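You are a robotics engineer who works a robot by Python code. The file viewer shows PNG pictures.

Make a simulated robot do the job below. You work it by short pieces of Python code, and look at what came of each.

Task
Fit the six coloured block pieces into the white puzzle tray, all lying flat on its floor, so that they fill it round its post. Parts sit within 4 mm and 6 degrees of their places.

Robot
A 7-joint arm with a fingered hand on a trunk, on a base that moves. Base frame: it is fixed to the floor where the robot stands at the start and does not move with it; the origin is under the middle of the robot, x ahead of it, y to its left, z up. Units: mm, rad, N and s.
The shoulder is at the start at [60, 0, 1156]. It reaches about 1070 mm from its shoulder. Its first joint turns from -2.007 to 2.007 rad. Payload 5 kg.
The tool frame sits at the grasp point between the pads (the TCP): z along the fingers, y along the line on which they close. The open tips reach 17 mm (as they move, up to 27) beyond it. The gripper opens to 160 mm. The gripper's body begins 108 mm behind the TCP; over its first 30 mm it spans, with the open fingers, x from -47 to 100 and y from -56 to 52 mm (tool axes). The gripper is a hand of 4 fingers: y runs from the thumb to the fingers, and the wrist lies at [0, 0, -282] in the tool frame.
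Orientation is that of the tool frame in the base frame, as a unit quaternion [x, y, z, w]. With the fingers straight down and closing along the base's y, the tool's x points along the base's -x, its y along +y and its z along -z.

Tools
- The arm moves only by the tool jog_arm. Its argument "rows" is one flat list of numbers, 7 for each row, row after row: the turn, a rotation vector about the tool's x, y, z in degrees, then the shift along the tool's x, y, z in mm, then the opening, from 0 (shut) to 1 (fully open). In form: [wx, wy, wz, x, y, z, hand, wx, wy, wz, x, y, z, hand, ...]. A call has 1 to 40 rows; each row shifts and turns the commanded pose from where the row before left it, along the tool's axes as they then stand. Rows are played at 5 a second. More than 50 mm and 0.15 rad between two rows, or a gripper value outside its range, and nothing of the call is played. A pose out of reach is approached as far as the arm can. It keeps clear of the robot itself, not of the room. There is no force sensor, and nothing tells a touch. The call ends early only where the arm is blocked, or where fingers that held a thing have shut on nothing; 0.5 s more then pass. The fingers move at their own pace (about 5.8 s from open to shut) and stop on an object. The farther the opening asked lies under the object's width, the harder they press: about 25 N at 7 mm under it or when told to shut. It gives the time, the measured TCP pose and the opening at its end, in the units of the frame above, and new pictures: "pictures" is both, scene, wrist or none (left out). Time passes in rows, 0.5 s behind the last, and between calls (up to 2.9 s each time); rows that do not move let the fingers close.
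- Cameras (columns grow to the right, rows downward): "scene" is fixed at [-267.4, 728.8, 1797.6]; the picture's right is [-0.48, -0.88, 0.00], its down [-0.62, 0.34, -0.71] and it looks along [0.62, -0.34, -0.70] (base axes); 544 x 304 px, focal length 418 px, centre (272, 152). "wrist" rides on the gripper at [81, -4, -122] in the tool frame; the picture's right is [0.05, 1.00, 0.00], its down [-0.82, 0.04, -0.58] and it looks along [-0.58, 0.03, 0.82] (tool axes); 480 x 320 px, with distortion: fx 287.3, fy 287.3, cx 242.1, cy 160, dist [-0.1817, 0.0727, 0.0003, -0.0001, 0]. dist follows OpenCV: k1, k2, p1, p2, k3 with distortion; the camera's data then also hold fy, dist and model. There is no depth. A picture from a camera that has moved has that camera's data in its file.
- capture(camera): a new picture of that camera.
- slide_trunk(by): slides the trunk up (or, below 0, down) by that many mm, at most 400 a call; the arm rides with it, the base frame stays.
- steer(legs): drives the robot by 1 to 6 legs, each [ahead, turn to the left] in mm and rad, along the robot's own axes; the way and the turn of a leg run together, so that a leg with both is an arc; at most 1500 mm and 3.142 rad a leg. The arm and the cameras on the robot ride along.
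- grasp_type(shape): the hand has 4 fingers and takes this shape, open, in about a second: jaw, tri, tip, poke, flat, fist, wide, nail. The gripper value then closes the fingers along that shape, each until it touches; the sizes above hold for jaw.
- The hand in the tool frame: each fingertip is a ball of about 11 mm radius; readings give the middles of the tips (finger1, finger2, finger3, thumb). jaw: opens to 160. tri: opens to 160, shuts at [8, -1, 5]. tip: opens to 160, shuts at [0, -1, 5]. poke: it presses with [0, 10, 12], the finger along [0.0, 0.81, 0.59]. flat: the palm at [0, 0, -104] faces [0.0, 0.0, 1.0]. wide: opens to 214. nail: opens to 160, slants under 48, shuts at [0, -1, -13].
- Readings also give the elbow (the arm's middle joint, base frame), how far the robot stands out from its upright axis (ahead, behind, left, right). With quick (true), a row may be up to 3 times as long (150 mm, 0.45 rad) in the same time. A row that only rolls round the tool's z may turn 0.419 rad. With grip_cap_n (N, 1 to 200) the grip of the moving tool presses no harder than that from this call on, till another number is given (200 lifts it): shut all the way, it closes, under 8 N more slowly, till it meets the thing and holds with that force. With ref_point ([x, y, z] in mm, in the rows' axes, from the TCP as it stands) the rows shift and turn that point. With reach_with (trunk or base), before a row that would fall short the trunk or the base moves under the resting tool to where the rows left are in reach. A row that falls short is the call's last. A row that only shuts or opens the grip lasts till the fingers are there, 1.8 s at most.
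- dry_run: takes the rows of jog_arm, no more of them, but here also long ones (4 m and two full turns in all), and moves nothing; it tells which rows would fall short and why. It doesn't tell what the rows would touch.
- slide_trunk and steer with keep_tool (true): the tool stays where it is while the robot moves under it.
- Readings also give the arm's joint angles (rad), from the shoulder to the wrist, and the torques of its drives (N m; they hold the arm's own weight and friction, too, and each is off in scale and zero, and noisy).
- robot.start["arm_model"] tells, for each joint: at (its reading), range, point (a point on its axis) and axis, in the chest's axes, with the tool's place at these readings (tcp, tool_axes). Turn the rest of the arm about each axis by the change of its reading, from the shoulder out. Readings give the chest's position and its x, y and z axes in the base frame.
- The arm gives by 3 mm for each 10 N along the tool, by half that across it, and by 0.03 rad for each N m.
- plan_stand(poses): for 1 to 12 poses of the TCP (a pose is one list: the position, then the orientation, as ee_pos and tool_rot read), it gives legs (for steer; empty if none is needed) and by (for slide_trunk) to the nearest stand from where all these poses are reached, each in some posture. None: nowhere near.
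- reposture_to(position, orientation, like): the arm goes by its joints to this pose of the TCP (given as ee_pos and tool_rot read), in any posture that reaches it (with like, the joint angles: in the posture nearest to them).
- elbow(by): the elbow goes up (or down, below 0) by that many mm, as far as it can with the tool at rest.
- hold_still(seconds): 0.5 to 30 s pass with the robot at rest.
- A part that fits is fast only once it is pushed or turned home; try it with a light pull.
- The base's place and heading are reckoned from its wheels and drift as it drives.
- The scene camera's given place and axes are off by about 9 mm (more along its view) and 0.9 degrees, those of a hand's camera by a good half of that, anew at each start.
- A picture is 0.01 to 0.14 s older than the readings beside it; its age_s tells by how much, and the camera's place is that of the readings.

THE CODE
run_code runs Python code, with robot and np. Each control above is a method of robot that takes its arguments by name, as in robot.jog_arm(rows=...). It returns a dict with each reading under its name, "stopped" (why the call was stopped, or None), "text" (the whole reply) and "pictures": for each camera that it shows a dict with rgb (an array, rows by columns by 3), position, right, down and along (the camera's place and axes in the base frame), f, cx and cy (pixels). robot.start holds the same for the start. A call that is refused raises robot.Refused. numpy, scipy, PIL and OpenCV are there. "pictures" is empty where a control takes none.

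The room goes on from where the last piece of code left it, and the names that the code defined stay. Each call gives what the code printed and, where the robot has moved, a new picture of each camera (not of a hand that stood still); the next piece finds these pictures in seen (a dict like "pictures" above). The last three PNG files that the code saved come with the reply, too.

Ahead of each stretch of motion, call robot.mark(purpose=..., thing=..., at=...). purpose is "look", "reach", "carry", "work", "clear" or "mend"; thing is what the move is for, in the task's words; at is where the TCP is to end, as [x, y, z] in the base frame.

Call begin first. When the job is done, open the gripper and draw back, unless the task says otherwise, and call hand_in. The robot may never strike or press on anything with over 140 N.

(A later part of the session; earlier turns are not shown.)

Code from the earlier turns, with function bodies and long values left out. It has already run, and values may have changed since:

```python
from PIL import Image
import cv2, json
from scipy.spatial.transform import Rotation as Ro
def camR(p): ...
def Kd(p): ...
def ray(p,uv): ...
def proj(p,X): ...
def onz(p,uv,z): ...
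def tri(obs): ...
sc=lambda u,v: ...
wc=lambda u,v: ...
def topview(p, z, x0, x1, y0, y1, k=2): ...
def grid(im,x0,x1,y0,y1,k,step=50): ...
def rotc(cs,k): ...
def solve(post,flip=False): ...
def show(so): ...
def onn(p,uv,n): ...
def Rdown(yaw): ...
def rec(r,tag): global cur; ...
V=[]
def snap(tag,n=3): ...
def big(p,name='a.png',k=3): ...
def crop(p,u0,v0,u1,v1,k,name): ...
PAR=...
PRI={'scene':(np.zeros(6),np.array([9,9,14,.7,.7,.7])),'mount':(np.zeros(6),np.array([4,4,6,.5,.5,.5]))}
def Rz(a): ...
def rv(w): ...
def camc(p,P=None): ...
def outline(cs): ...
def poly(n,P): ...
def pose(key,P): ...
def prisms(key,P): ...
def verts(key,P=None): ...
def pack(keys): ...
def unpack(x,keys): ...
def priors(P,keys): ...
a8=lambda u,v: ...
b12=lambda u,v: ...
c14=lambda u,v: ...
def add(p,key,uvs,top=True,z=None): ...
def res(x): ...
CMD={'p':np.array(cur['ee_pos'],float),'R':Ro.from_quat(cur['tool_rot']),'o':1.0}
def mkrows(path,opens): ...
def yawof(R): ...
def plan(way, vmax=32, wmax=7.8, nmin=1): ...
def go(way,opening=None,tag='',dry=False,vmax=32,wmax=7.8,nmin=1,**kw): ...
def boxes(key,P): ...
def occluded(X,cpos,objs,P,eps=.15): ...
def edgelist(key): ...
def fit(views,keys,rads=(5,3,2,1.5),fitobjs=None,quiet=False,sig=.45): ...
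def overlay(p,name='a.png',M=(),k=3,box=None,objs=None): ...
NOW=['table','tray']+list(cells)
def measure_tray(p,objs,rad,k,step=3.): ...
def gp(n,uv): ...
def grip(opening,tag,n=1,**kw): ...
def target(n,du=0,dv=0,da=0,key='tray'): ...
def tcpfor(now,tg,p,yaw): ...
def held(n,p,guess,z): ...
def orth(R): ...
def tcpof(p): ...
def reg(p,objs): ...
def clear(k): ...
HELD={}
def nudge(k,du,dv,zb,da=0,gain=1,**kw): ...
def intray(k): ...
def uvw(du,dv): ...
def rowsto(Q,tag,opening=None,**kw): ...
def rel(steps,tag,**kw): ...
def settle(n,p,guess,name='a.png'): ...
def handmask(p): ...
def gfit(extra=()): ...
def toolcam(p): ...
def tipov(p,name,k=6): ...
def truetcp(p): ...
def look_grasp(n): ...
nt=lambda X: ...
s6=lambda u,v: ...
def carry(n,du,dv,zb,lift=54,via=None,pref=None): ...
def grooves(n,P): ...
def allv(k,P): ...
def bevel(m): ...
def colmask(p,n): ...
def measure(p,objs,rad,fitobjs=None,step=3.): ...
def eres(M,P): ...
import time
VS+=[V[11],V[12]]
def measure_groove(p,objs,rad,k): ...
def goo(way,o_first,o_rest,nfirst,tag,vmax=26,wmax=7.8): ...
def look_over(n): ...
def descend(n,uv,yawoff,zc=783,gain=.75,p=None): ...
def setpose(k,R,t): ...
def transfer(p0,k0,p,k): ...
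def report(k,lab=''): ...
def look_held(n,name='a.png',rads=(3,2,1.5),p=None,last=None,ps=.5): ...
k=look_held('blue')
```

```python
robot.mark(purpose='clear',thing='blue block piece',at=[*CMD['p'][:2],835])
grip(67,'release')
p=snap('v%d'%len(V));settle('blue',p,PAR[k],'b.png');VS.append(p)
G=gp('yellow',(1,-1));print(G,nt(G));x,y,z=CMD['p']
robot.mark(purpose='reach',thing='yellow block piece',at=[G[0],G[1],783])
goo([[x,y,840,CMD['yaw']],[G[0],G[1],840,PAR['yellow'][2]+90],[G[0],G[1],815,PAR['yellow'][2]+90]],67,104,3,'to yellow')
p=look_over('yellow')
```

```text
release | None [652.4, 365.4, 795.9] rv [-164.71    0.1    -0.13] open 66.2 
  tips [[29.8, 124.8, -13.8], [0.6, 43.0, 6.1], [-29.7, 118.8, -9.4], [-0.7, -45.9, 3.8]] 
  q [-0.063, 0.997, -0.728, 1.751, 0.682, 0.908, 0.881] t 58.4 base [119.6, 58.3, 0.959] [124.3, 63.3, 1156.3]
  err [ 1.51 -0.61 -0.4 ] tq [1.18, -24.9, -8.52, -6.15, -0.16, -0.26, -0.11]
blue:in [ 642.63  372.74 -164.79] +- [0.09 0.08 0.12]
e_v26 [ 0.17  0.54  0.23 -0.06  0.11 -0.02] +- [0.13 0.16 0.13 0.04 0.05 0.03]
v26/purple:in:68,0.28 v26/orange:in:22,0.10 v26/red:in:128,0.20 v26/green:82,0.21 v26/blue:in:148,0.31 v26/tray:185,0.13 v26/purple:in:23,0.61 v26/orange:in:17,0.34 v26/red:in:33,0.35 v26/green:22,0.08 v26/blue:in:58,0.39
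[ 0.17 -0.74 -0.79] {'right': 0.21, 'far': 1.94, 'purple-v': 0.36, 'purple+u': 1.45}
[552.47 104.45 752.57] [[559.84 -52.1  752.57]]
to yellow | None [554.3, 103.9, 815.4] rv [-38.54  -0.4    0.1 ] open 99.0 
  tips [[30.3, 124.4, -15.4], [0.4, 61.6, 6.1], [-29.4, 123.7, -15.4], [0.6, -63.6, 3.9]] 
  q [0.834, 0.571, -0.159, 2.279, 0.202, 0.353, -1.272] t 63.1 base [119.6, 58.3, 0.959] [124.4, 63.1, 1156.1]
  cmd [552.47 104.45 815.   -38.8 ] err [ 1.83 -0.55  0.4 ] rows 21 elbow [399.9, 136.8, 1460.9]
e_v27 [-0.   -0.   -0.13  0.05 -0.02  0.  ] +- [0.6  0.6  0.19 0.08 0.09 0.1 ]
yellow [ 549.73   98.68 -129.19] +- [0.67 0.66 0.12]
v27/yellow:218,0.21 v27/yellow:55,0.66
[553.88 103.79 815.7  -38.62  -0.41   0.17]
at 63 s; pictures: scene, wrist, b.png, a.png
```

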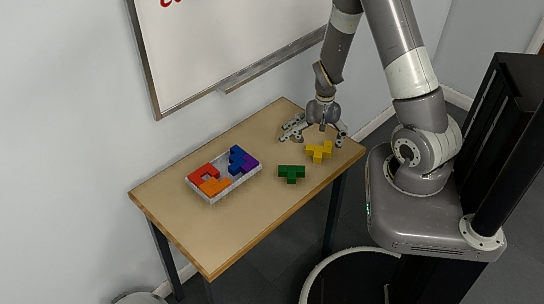

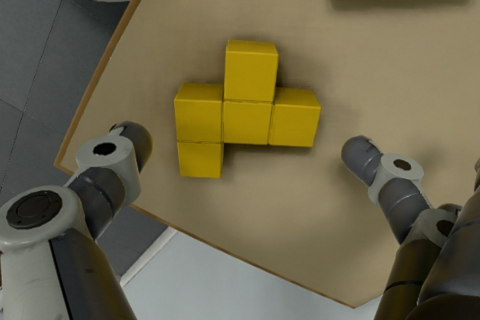

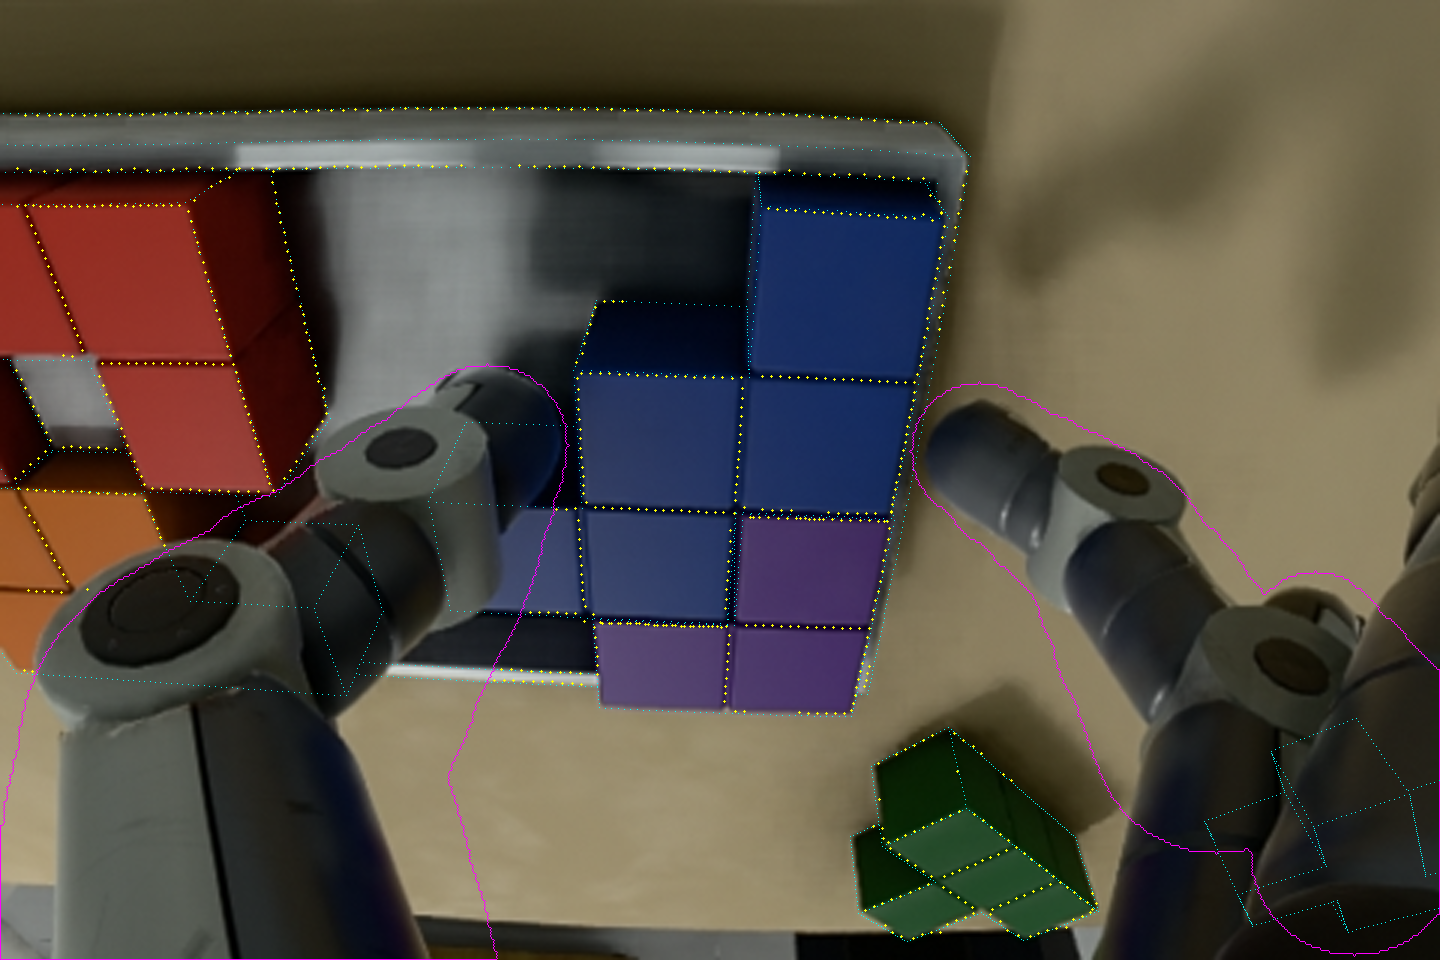

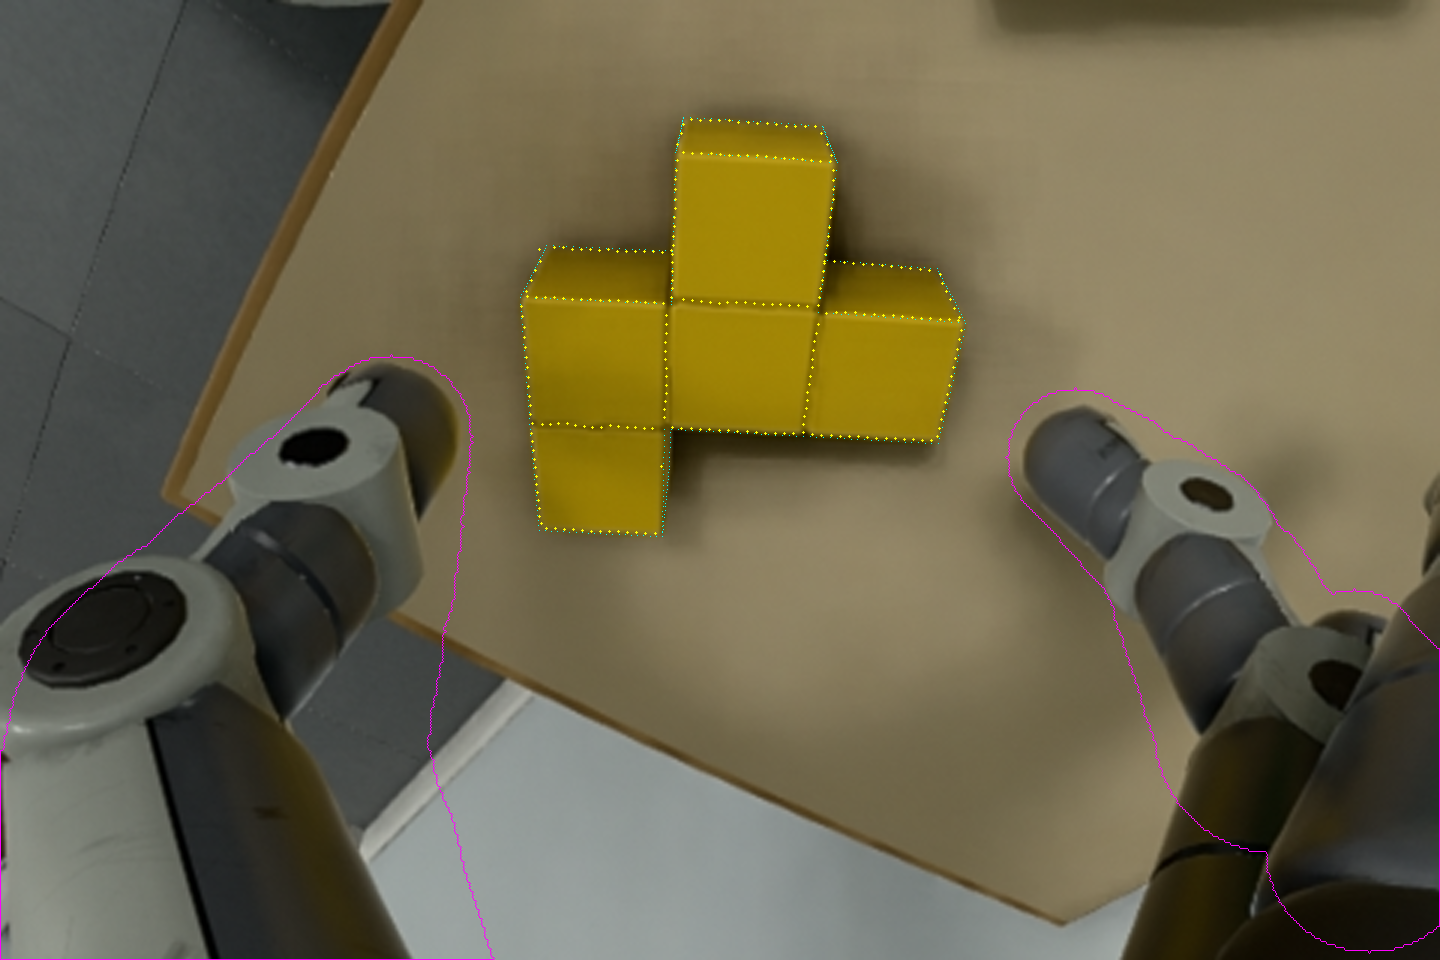

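```python
descend('yellow',(1,-1),90,zc=782.7,gain=.8)
grip(78,'close',grip_cap_n=12)
k=look_grasp('yellow')
VS=[q for q in VS if q['tag'] not in('w0','s0','v11','v12')]+[V[18],V[23],V[27],V[28]]
t0=time.time();M=gfit();print(time.time()-t0)
for kk in NOW[1:]:
    if ':in' in kk: print(kk,intray(kk),clear(kk))
def bestpose(n,walls=True):
    from scipy.optimize import minimize
    kk=n+':tmp'
    def f(x):
        PAR[kk]=target(n,*x);c=clear(kk);v=np.array([b for a,b in c.items() if walls or a not in('near','far','left','right')]);return np.log(np.exp(-v/.15).sum())
    o=minimize(f,[0,-.3,0],method='Nelder-Mead',options=dict(initial_simplex=[[0,0,0],[-.6,0,0],[0,-.6,0],[0,0,-.6]]));f(o.x);print('best',o.x,clear(kk));return o.x
bp=bestpose('yellow');bp2=bestpose('yellow',False)
```

```text
down | None [553.3, 101.7, 781.8] rv [-39.26  -0.29   0.14] open 99.0 
  tips [[30.3, 124.4, -15.4], [0.4, 61.6, 6.1], [-29.4, 123.7, -15.4], [0.6, -63.6, 3.9]] 
  q [0.876, 0.658, -0.115, 2.26, 0.243, 0.271, -1.267] t 64.4 base [119.6, 58.3, 0.959] [124.3, 63.1, 1156.1]
  cmd [552.39 103.86 782.7  -39.19] err [ 0.91 -2.16 -0.9 ] rows 4 tq [1.44, -20.02, -0.97, -4.28, 0.02, -0.31, -0.1]
close | None [553.5, 101.8, 781.8] rv [-39.26  -0.29   0.14] open 83.3 
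  tips [[29.3, 111.2, -4.1], [0.0, 50.1, 6.9], [-30.9, 110.6, -3.7], [0.2, -57.2, 3.8]] 
  q [0.876, 0.658, -0.115, 2.26, 0.243, 0.271, -1.267] t 65.7 base [119.6, 58.3, 0.959] [124.4, 63.2, 1156.1]
  err [ 1.11 -2.06 -0.9 ] tq [1.63, -20.65, -1.01, -3.86, 0.0, -0.31, -0.16]
yellow:v28 [ 549.26   96.03 -129.07  752.58   -0.08   -0.03] +- [0.66 0.66 0.12 0.39 0.15 0.2 ]
e_v28 [ 0.01  0.04 -0.02  0.01  0.    0.  ] +- [0.6 0.6 0.4 0.1 0.1 0.1]
v28/yellow:v28:235,0.21 v28/yellow:v28:62,0.51
[ 549.73   98.68 -129.19] [555.59 102.17 782.54 -39.18  -0.3    0.21]
zt [752.43]
c [30.05]
g [0.39]
h [29.24]
tray [616.5  434.04 -73.93]
tdim [ 0.69  4.65 24.69  6.73 13.89 24.54]
scene [0. 0. 0. 0. 0. 0.]
mount [-2.36 -2.13 -2.9  -0.29 -0.34 -0.25]
purple [637.37 635.63 -64.2 ]
orange [ 411.6   518.05 -125.17]
red [460.   396.62 -74.2 ]
green [ 509.8   236.84 -120.47]
yellow [ 549.07   98.83 -129.1 ]
blue [667.61 240.6  -90.42]
rb [1.54]
orange:in [ 565.56  489.07 -163.85]
red:in [ 630.61  501.59 -163.85]
purple:in [604.6  346.9   15.38]
blue:in [ 642.67  372.89 -165.  ]
69.75335335731506
purple:in [ 0.3  -0.49 -0.69] {'right': 0.36, 'near': 0.29, 'blue+v': 0.05, 'blue-u': 1.78}
orange:in [-0.87 -0.65  0.08] {'left': 0.16, 'near': 0.37, 'post+v': 2.15, 'red+v': 0.62}
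red:in [-0.9  -0.8   0.08] {'left': 0.14, 'far': 1.81, 'post+u': 2.38, 'post-v': 0.7, 'post-u': 0.63, 'orange-v': 0.62}
blue:in [-0.11 -0.79 -1.07] {'right': 0.25, 'far': 2.05, 'purple-v': 0.05, 'purple+u': 1.78}
best [-0.79 -0.5   0.07] {'near': 0.56, 'purple+u': 1.52, 'orange-u': 0.87, 'orange-v': 0.84, 'red-u': 0.82, 'red+v': 0.56, 'blue+v': 0.84, 'blue+u': 0.73}
best [-0.81 -0.68  0.07] {'near': 0.38, 'purple+u': 1.55, 'orange-u': 0.84, 'orange-v': 0.67, 'red-u': 0.79, 'red+v': 0.73, 'blue+v': 1.02, 'blue+u': 0.76}
at 66 s; pictures: scene, wrist, a.png
```

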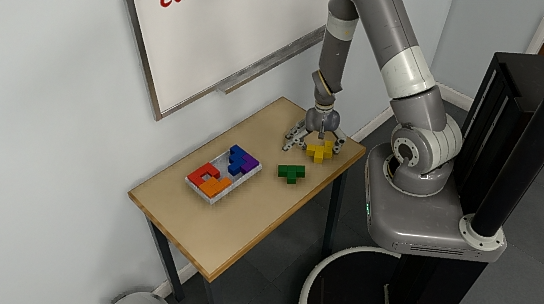

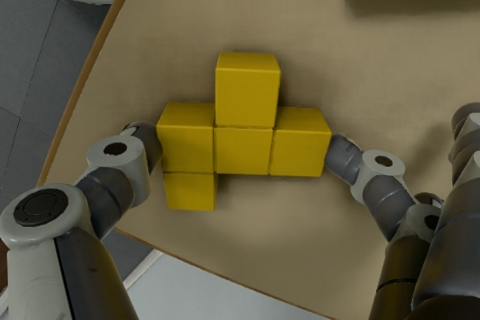

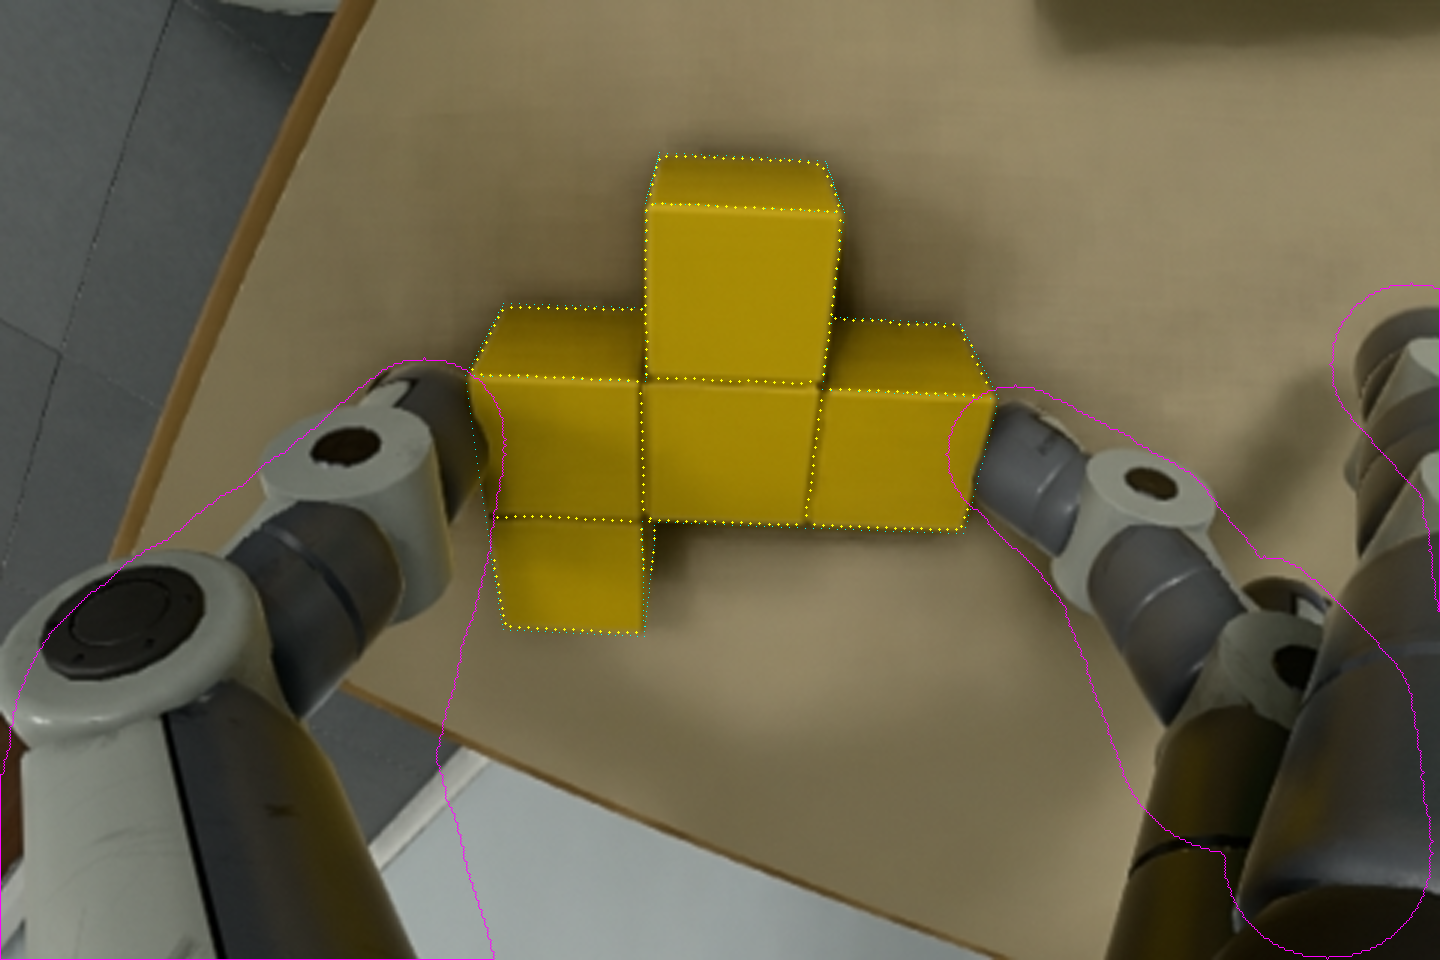

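```python
carry('yellow',-.8,-.65,42,lift=58,pref=np.array([1.2,-1.2]))
k=look_held('yellow',rads=(4,3,2,1.5),ps=1.5)
```

```text
carry | None [603.5, 429.1, 823.0] rv [-73.9    0.09   0.07] open 96.5 
  tips [[30.1, 94.5, 4.6], [0.4, 49.7, 6.8], [-30.2, 94.6, 4.2], [0.2, -57.2, 3.8]] 
  q [0.03, 0.803, -0.394, 1.792, 0.284, 0.747, -0.22] t 69.8 base [119.6, 58.3, 0.959] [124.3, 63.3, 1156.4]
  cmd [603.28 431.09 824.7  -74.13] err [ 0.22 -1.99 -1.7 ] rows 18 tq [1.95, -24.85, -4.42, -7.65, -0.03, -0.33, -0.17]
  rigid du,dv,da [ 0.7  -1.05  0.1 ] bottom 40.3 tilt [-0.08  0.23] {'near': 0.0, 'purple+u': 0.02, 'orange-u': 2.35, 'orange-v': 0.27, 'red-u': 2.28, 'red+v': 1.12, 'blue+v': 1.33, 'blue+u': -0.76}
  fit   du,dv,da [ 0.35 -0.99  0.06] bottom 41.8 tilt [-0.24  1.61] {'near': 0.09, 'purple+u': 0.39, 'orange-u': 2.0, 'orange-v': 0.36, 'red-u': 1.95, 'red+v': 1.04, 'blue+v': 1.31, 'blue+u': -0.4}
   purple:in:54,0.40 orange:in:85,0.20 red:in:107,0.28 blue:in:99,0.21 yellow:v29:222,0.22 tray:66,0.33 purple:in:6,1.09 orange:in:29,0.88 red:in:30,0.44 blue:in:27,0.71 yellow:v29:63,0.40
at 70 s; pictures: scene, wrist, a.png
```

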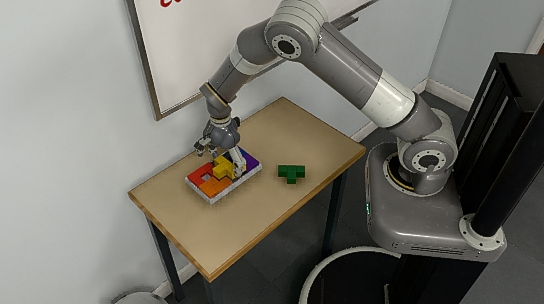

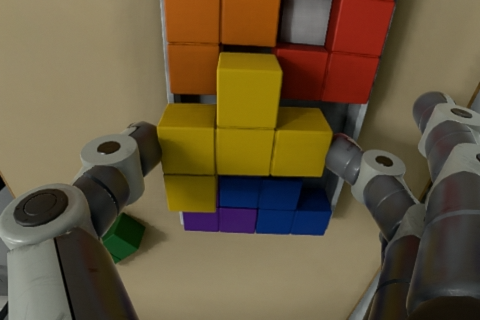

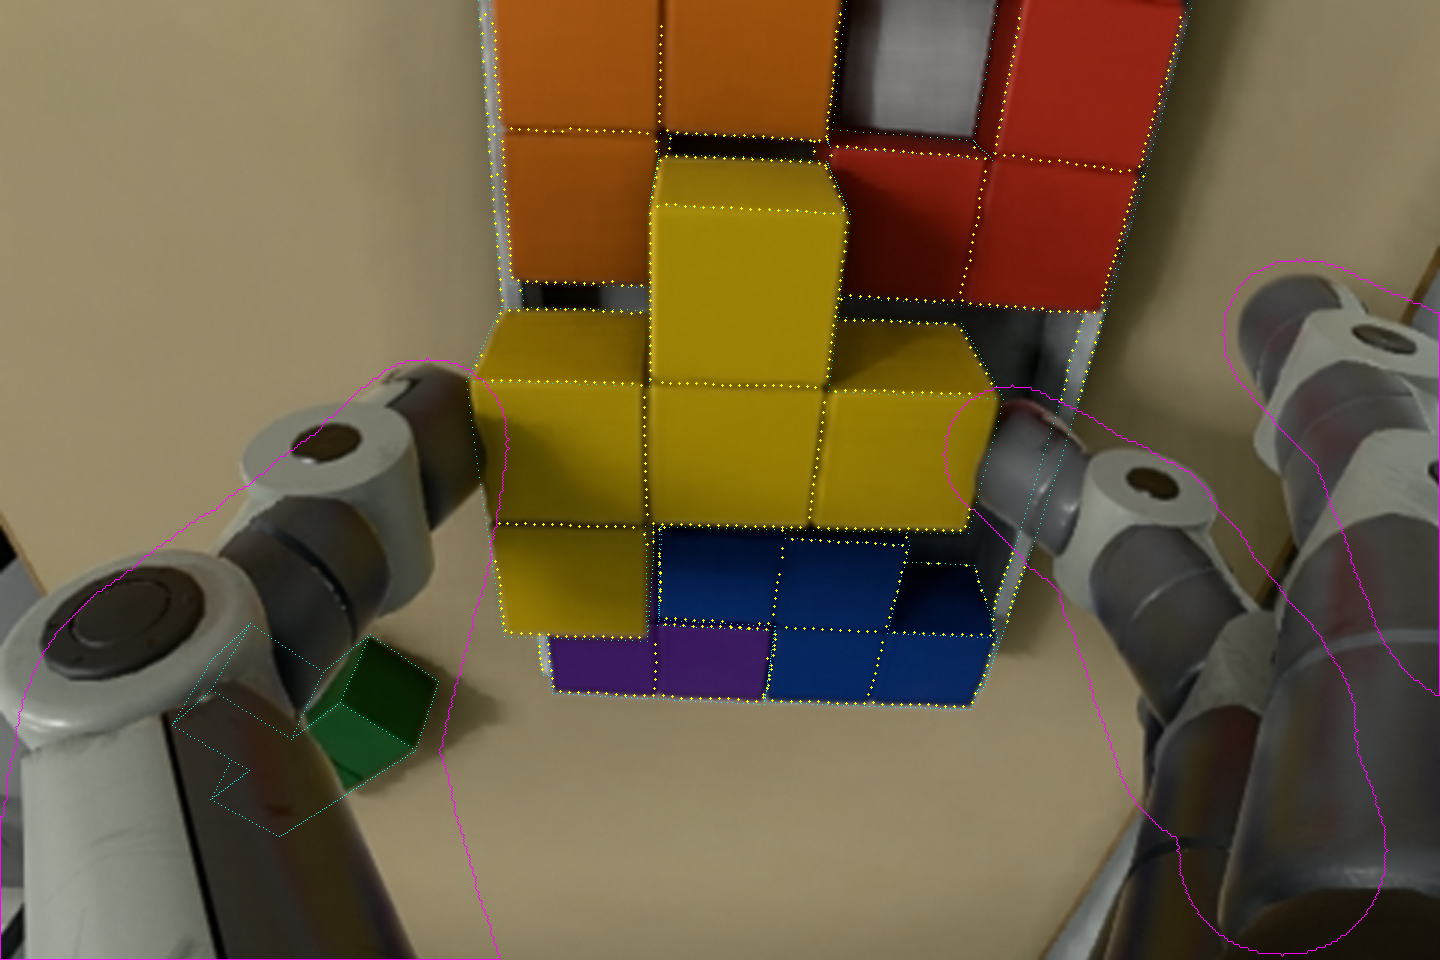

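```python
rel([(-.6,.15,-1.5,0),(-1.0,.25,-3,0)],'trim')
k=look_held('yellow',ps=.7)
Image.fromarray(np.hstack([cv2.resize(V[i]['rgb'][90:260,0:200],None,fx=2.5,fy=2.5,interpolation=cv2.INTER_CUBIC) for i in(28,29,30)])).save('b.png')
```

```text
trim | None [603.9, 430.8, 818.4] rv [-73.9    0.09   0.07] open 96.5 
  tips [[30.1, 94.5, 4.6], [0.4, 49.7, 6.8], [-30.2, 94.6, 4.2], [0.2, -57.2, 3.8]] 
  q [0.031, 0.81, -0.391, 1.789, 0.29, 0.742, -0.218] t 70.6 base [119.6, 58.3, 0.959] [124.4, 63.3, 1156.4]
  cmd [603.25 432.12 821.7  -74.13] err [ 0.65 -1.32 -3.3 ] tq [1.54, -25.92, -4.55, -7.26, -0.03, -0.33, -0.16]
  rigid du,dv,da [-2.94 -1.06 -0.01] bottom 38.3 tilt [-0.32  1.51] {'near': 0.02, 'purple+u': 3.73, 'orange-u': -1.34, 'orange-v': 0.31, 'red-u': -1.31, 'red+v': 1.06, 'blue+v': 1.5, 'blue+u': 2.9}
  fit   du,dv,da [-0.92 -1.03  0.06] bottom 38.2 tilt [-0.16  1.67] {'near': 0.04, 'purple+u': 1.66, 'orange-u': 0.73, 'orange-v': 0.31, 'red-u': 0.69, 'red+v': 1.08, 'blue+v': 1.39, 'blue+u': 0.86}
   purple:in:54,0.31 orange:in:88,0.16 red:in:106,0.38 blue:in:102,0.19 yellow:v30:220,0.22 tray:70,0.37 purple:in:7,1.49 orange:in:30,0.92 red:in:31,0.57 blue:in:40,0.89 yellow:v30:63,0.36
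at 71 s; pictures: scene, wrist, a.png, b.png
```

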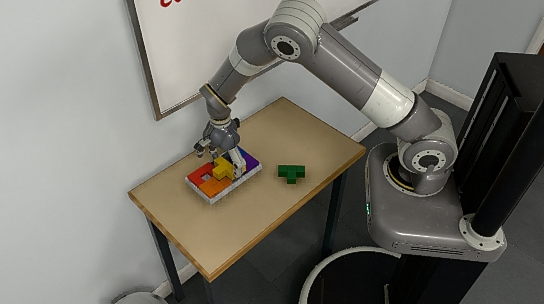

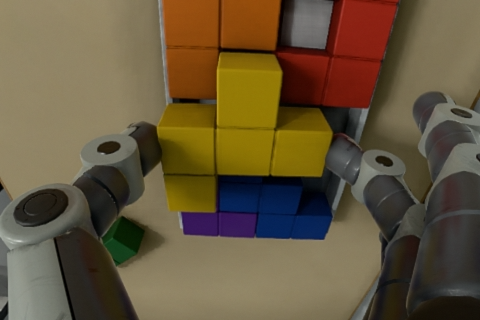

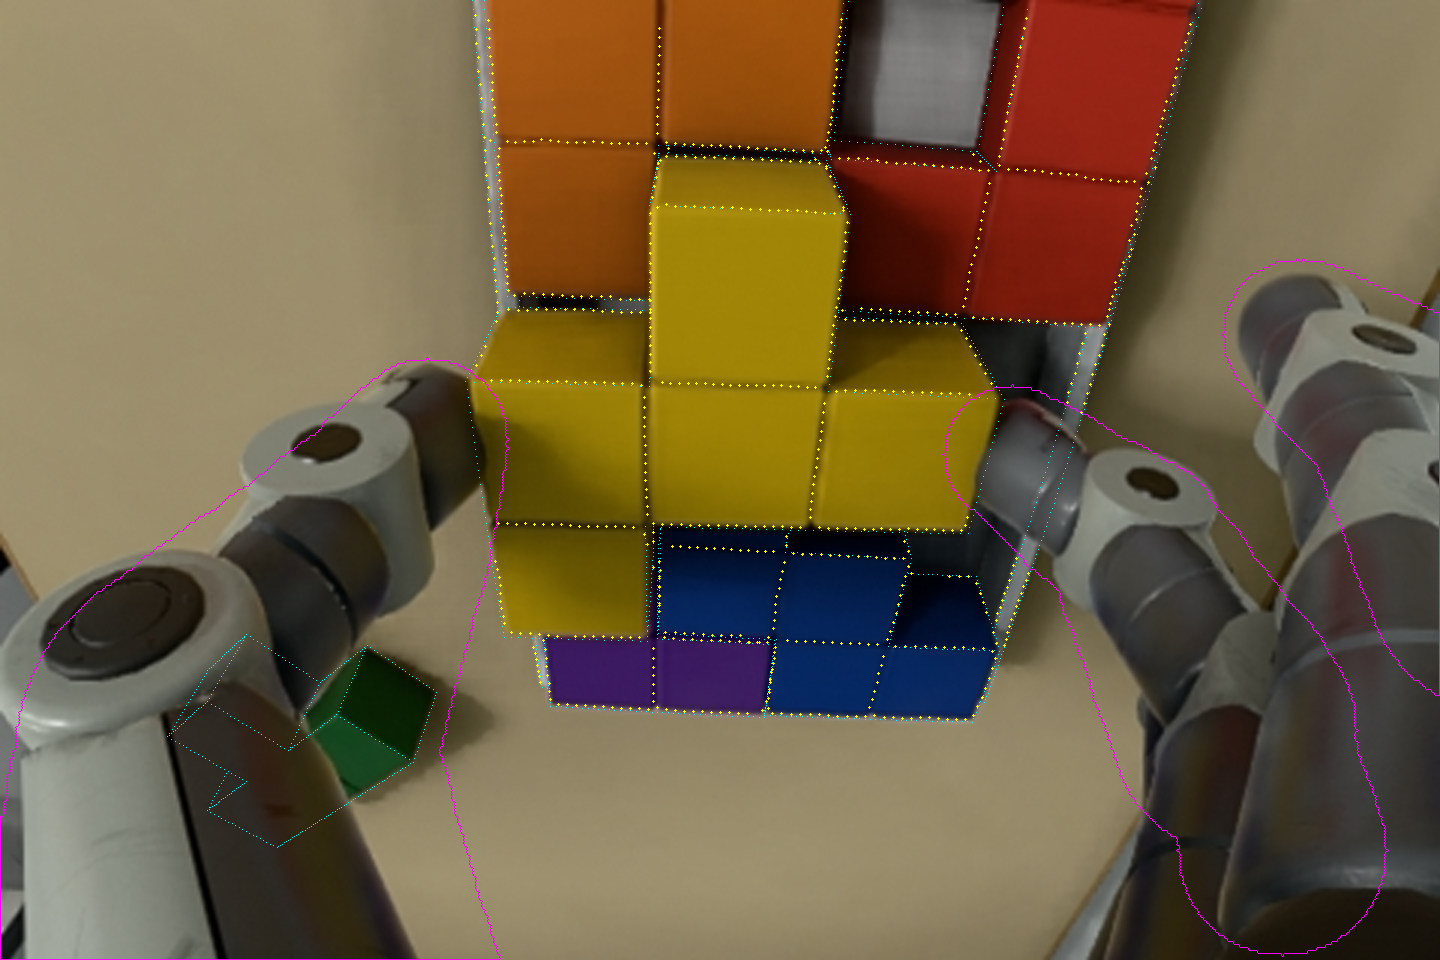

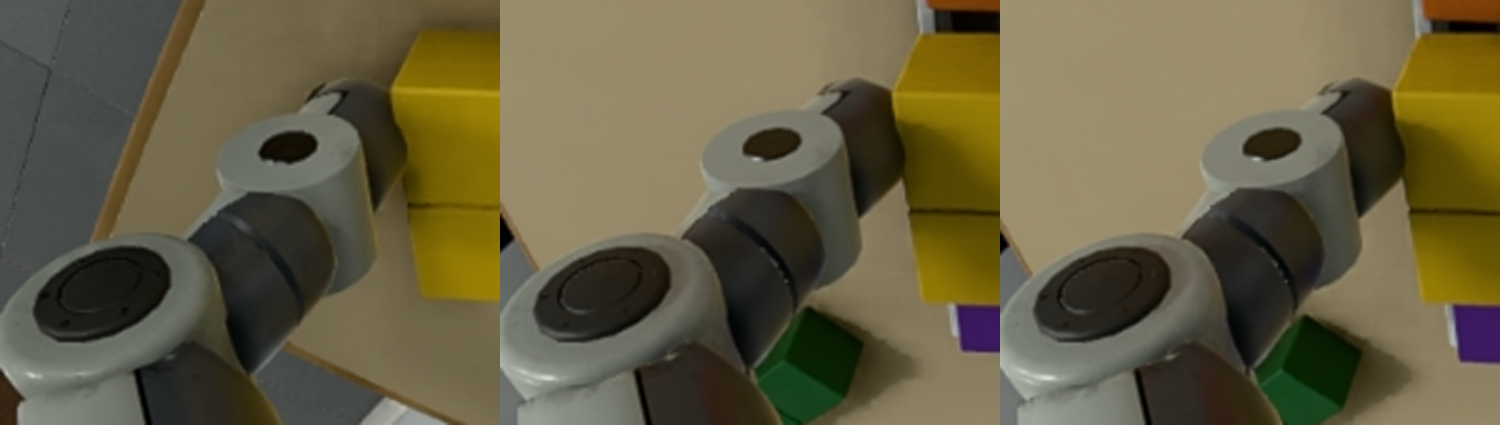

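```python
rel([(.1,.4,-.7,0),(.1,.4,-2.5,0),(.1,.4,-4.5,0),(.1,.4,-7,0)],'enter')
k=look_held('yellow',ps=.7,rads=(4,3,2,1.5))
```

```text
enter | None [604.2, 431.9, 813.1] rv [-73.9    0.09   0.07] open 96.5 
  tips [[30.1, 94.5, 4.6], [0.4, 49.7, 6.8], [-30.2, 94.6, 4.2], [0.2, -57.2, 3.8]] 
  q [0.037, 0.822, -0.386, 1.784, 0.297, 0.733, -0.22] t 71.7 base [119.6, 58.3, 0.959] [124.4, 63.4, 1156.4]
  cmd [603.66 432.14 814.7  -74.13] err [ 0.54 -0.24 -1.6 ] tq [1.14, -25.99, -4.48, -7.21, -0.04, -0.31, -0.12]
  rigid du,dv,da [-0.5   0.15  0.11] bottom 31.0 tilt [-0.56  1.79] {'near': 1.22, 'purple+u': 1.21, 'orange-u': 1.16, 'orange-v': 1.46, 'red-u': 1.08, 'red+v': -0.07, 'blue+v': 0.15, 'blue+u': 0.43}
  fit   du,dv,da [-0.44  0.21  0.15] bottom 31.0 tilt [-0.67  1.67] {'near': 1.27, 'purple+u': 1.13, 'orange-u': 1.2, 'orange-v': 1.5, 'red-u': 1.1, 'red+v': -0.12, 'blue+v': 0.05, 'blue+u': 0.37}
   purple:in:53,0.22 orange:in:101,0.51 red:in:101,0.42 blue:in:116,0.29 yellow:v31:181,0.25 tray:65,0.53 purple:in:13,0.94 orange:in:32,0.55 red:in:32,0.78 blue:in:40,0.65 yellow:v31:63,0.35
at 72 s; pictures: scene, wrist, a.png
```

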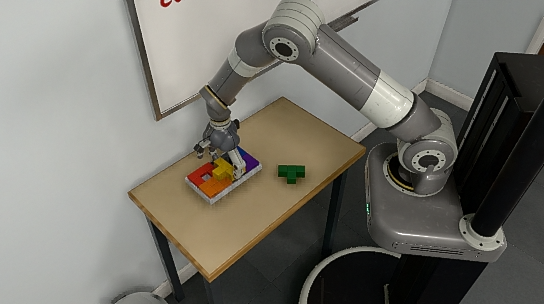

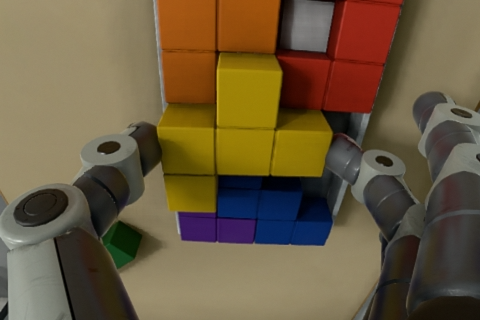

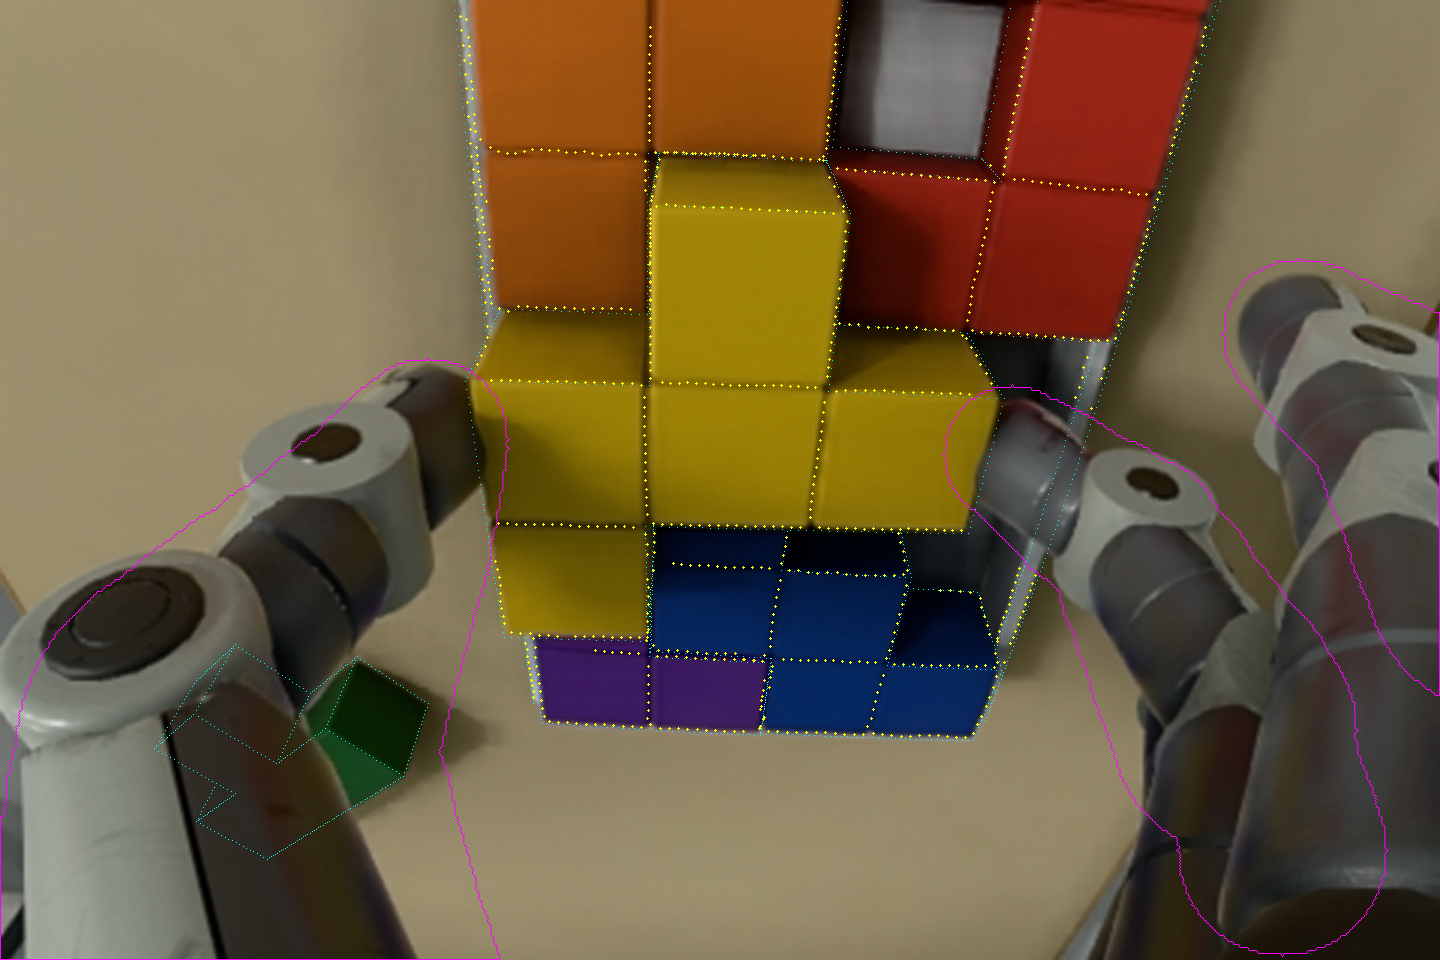

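```python
rel([(0,-.1,-4,0),(-.1,-.2,-8.5,0),(-.2,-.4,-13,0),(-.2,-.7,-16.5,0)],'insert')
k=look_held('yellow',ps=.7,rads=(4,3,2,1.5))
```

```text
insert | None [604.7, 431.5, 796.9] rv [-73.83   0.09   0.07] open 96.5 
  tips [[30.1, 94.5, 4.6], [0.4, 49.7, 6.8], [-30.2, 94.6, 4.2], [0.2, -57.2, 3.8]] 
  q [0.049, 0.853, -0.368, 1.777, 0.316, 0.703, -0.222] t 72.9 base [119.6, 58.3, 0.959] [124.4, 63.4, 1156.4]
  cmd [602.93 432.14 798.2  -74.13] err [ 1.77 -0.64 -1.3 ] tq [1.31, -26.18, -4.39, -7.46, -0.06, -0.3, -0.06]
  rigid du,dv,da [-0.37  0.04  0.13] bottom 15.0 tilt [-0.44  1.51] {'near': 1.1, 'purple+u': 1.07, 'orange-u': 1.28, 'orange-v': 1.34, 'red-u': 1.19, 'red+v': 0.04, 'blue+v': 0.24, 'blue+u': 0.3}
  fit   du,dv,da [-0.11  0.08  0.15] bottom 14.7 tilt [-0.58  1.47] {'near': 1.13, 'purple+u': 0.79, 'orange-u': 1.53, 'orange-v': 1.36, 'red-u': 1.44, 'red+v': 0.01, 'blue+v': 0.18, 'blue+u': 0.04}
   purple:in:64,0.27 orange:in:107,0.21 red:in:126,0.15 blue:in:127,0.49 yellow:v32:165,0.20 tray:59,0.29 purple:in:20,0.15 orange:in:37,0.38 red:in:38,0.28 blue:in:42,0.18 yellow:v32:63,0.35
at 73 s; pictures: scene, wrist, a.png
```

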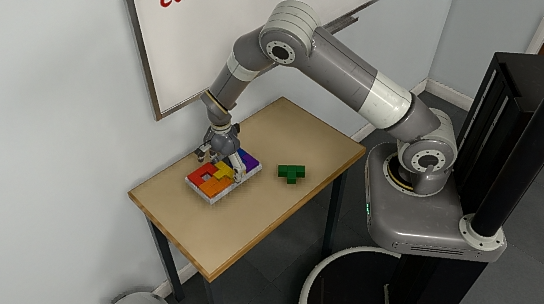

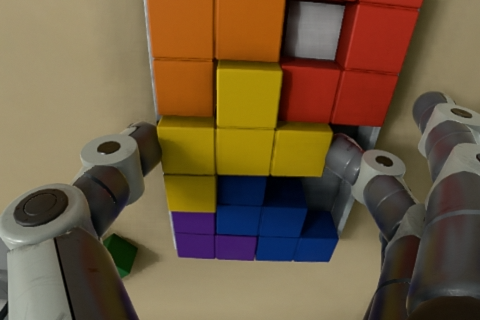

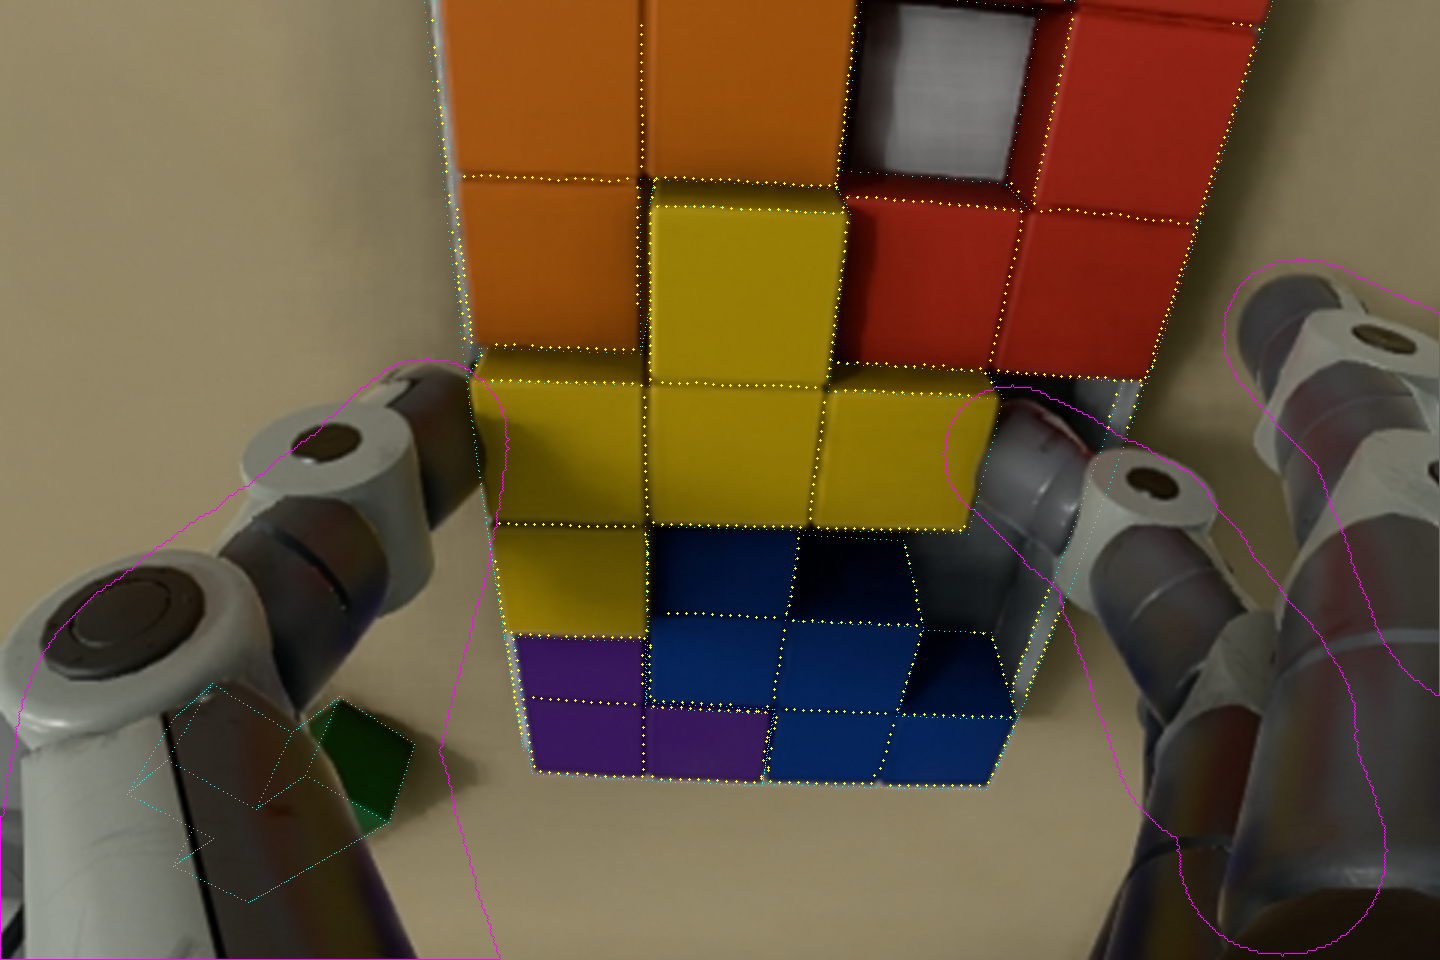

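```python
rel([(-.5,-.7,-.5,0)],'ease')
robot.mark(purpose='clear',thing='yellow block piece',at=[*CMD['p'][:2],835])
grip(101,'release')
p=snap('v%d'%len(V));settle('yellow',p,target('yellow',-.6,-.4),'a.png');VS.append(p)
INS=[q for q in NOW if ':in' in q]
for q in INS: PRI[q]=(PAR[q].copy(),np.full(3,.4))
M=fit([p],INS+['e_'+p['tag']],rads=(2,1.5))
for q in INS: print(q,intray(q),clear(q))
bp=bestpose('green');bp2=bestpose('green',False)
```

```text
ease | None [603.5, 431.5, 796.5] rv [-73.9    0.09   0.07] open 96.5 
  tips [[30.1, 94.5, 4.6], [0.4, 49.7, 6.8], [-30.2, 94.6, 4.2], [0.2, -57.2, 3.8]] 
  q [0.047, 0.853, -0.368, 1.778, 0.318, 0.702, -0.22] t 73.4 base [119.6, 58.3, 0.959] [124.3, 63.3, 1156.4]
  cmd [602.12 432.42 797.7  -74.13] err [ 1.38 -0.92 -1.2 ] tq [0.86, -25.93, -4.49, -7.17, -0.13, -0.33, -0.07]
release | None [603.5, 431.4, 796.7] rv [-73.83   0.09   0.07] open 102.1 
  tips [[29.5, 95.4, 4.1], [-0.1, 51.5, 7.2], [-29.8, 94.4, 2.9], [0.1, -59.4, 4.2]] 
  q [0.047, 0.852, -0.368, 1.778, 0.318, 0.702, -0.22] t 74.3 base [119.6, 58.3, 0.959] [124.3, 63.3, 1156.4]
  err [ 1.38 -1.02 -1.  ] tq [1.21, -25.74, -4.44, -7.25, -0.09, -0.2, -0.12]
yellow:in [ 595.13  429.83 -163.76] +- [0.08 0.07 0.1 ]
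e_v33 [-0.14  2.17 -1.   -0.22 -0.36 -0.19] +- [0.15 0.11 0.14 0.04 0.06 0.03]
v33/purple:in:65,0.82 v33/orange:in:86,0.23 v33/red:in:103,0.14 v33/yellow:in:160,0.43 v33/blue:in:146,0.58 v33/tray:73,0.63 v33/purple:in:13,1.06 v33/orange:in:18,0.82 v33/red:in:38,1.50 v33/yellow:in:62,0.23 v33/blue:in:42,0.84
[-1.87 -0.66  0.17] {'near': 0.37, 'purple+u': 2.54, 'orange-u': -0.24, 'orange-v': 0.61, 'red-u': -0.35, 'red+v': 0.74, 'blue+v': 0.94, 'blue+u': 1.8}
purple:in [604.45 347.68  15.74] +- [0.12 0.22 0.21]
orange:in [ 565.68  488.31 -164.12] +- [0.15 0.19 0.16]
red:in [ 630.68  501.08 -163.75] +- [0.17 0.19 0.14]
yellow:in [ 595.29  429.33 -163.72] +- [0.12 0.18 0.12]
blue:in [ 643.    373.62 -164.87] +- [0.11 0.19 0.12]
e_v33 [ 0.11  0.94 -0.85 -0.02 -0.27  0.  ] +- [0.23 0.24 0.18 0.06 0.06 0.06]
v33/purple:in:80,0.20 v33/orange:in:90,0.42 v33/red:in:108,0.16 v33/yellow:in:159,0.38 v33/blue:in:155,0.21 v33/tray:67,0.12 v33/purple:in:19,0.23 v33/orange:in:19,0.70 v33/red:in:25,0.54 v33/yellow:in:62,0.25 v33/blue:in:42,0.13
purple:in [-0.49 -0.42 -0.33] {'right': 1.37, 'near': 0.51, 'yellow-u': 1.35, 'blue+v': 0.43, 'blue-u': 1.37}
orange:in [-0.1  -0.75 -0.19] {'left': 0.88, 'near': 0.15, 'post+v': 2.25, 'red+v': 0.39, 'yellow+u': -0.65, 'yellow+v': 0.79}
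red:in [-0.39 -0.87  0.18] {'left': 0.6, 'far': 1.8, 'post+u': 1.82, 'post-v': 0.61, 'post-u': 1.14, 'orange-v': 0.39, 'yellow-v': 0.75, 'yellow+u': -0.37}
yellow:in [-1.35 -0.65  0.21] {'near': 0.37, 'purple+u': 1.35, 'orange-u': -0.65, 'orange-v': 0.79, 'red-u': -0.37, 'red+v': 0.75, 'blue+v': 1.34, 'blue+u': 0.75}
blue:in [-0.73 -0.28 -0.94] {'right': 0.98, 'far': 1.52, 'purple-v': 0.43, 'purple+u': 1.37, 'yellow-u': 0.75, 'yellow-v': 1.34}
best [-0.52  0.25 -0.3 ] {'far': 0.59, 'red-u': 0.61, 'yellow-v': 1.71, 'yellow-u': 1.49, 'blue-v': 0.56, 'blue+u': 0.64}
best [-0.26  1.5  -0.95] {'far': -1.15, 'red-u': 0.8, 'yellow-v': 3.15, 'yellow-u': 1.34, 'blue-v': 1.96, 'blue+u': 0.81}
at 74 s; pictures: scene, wrist, a.png
```

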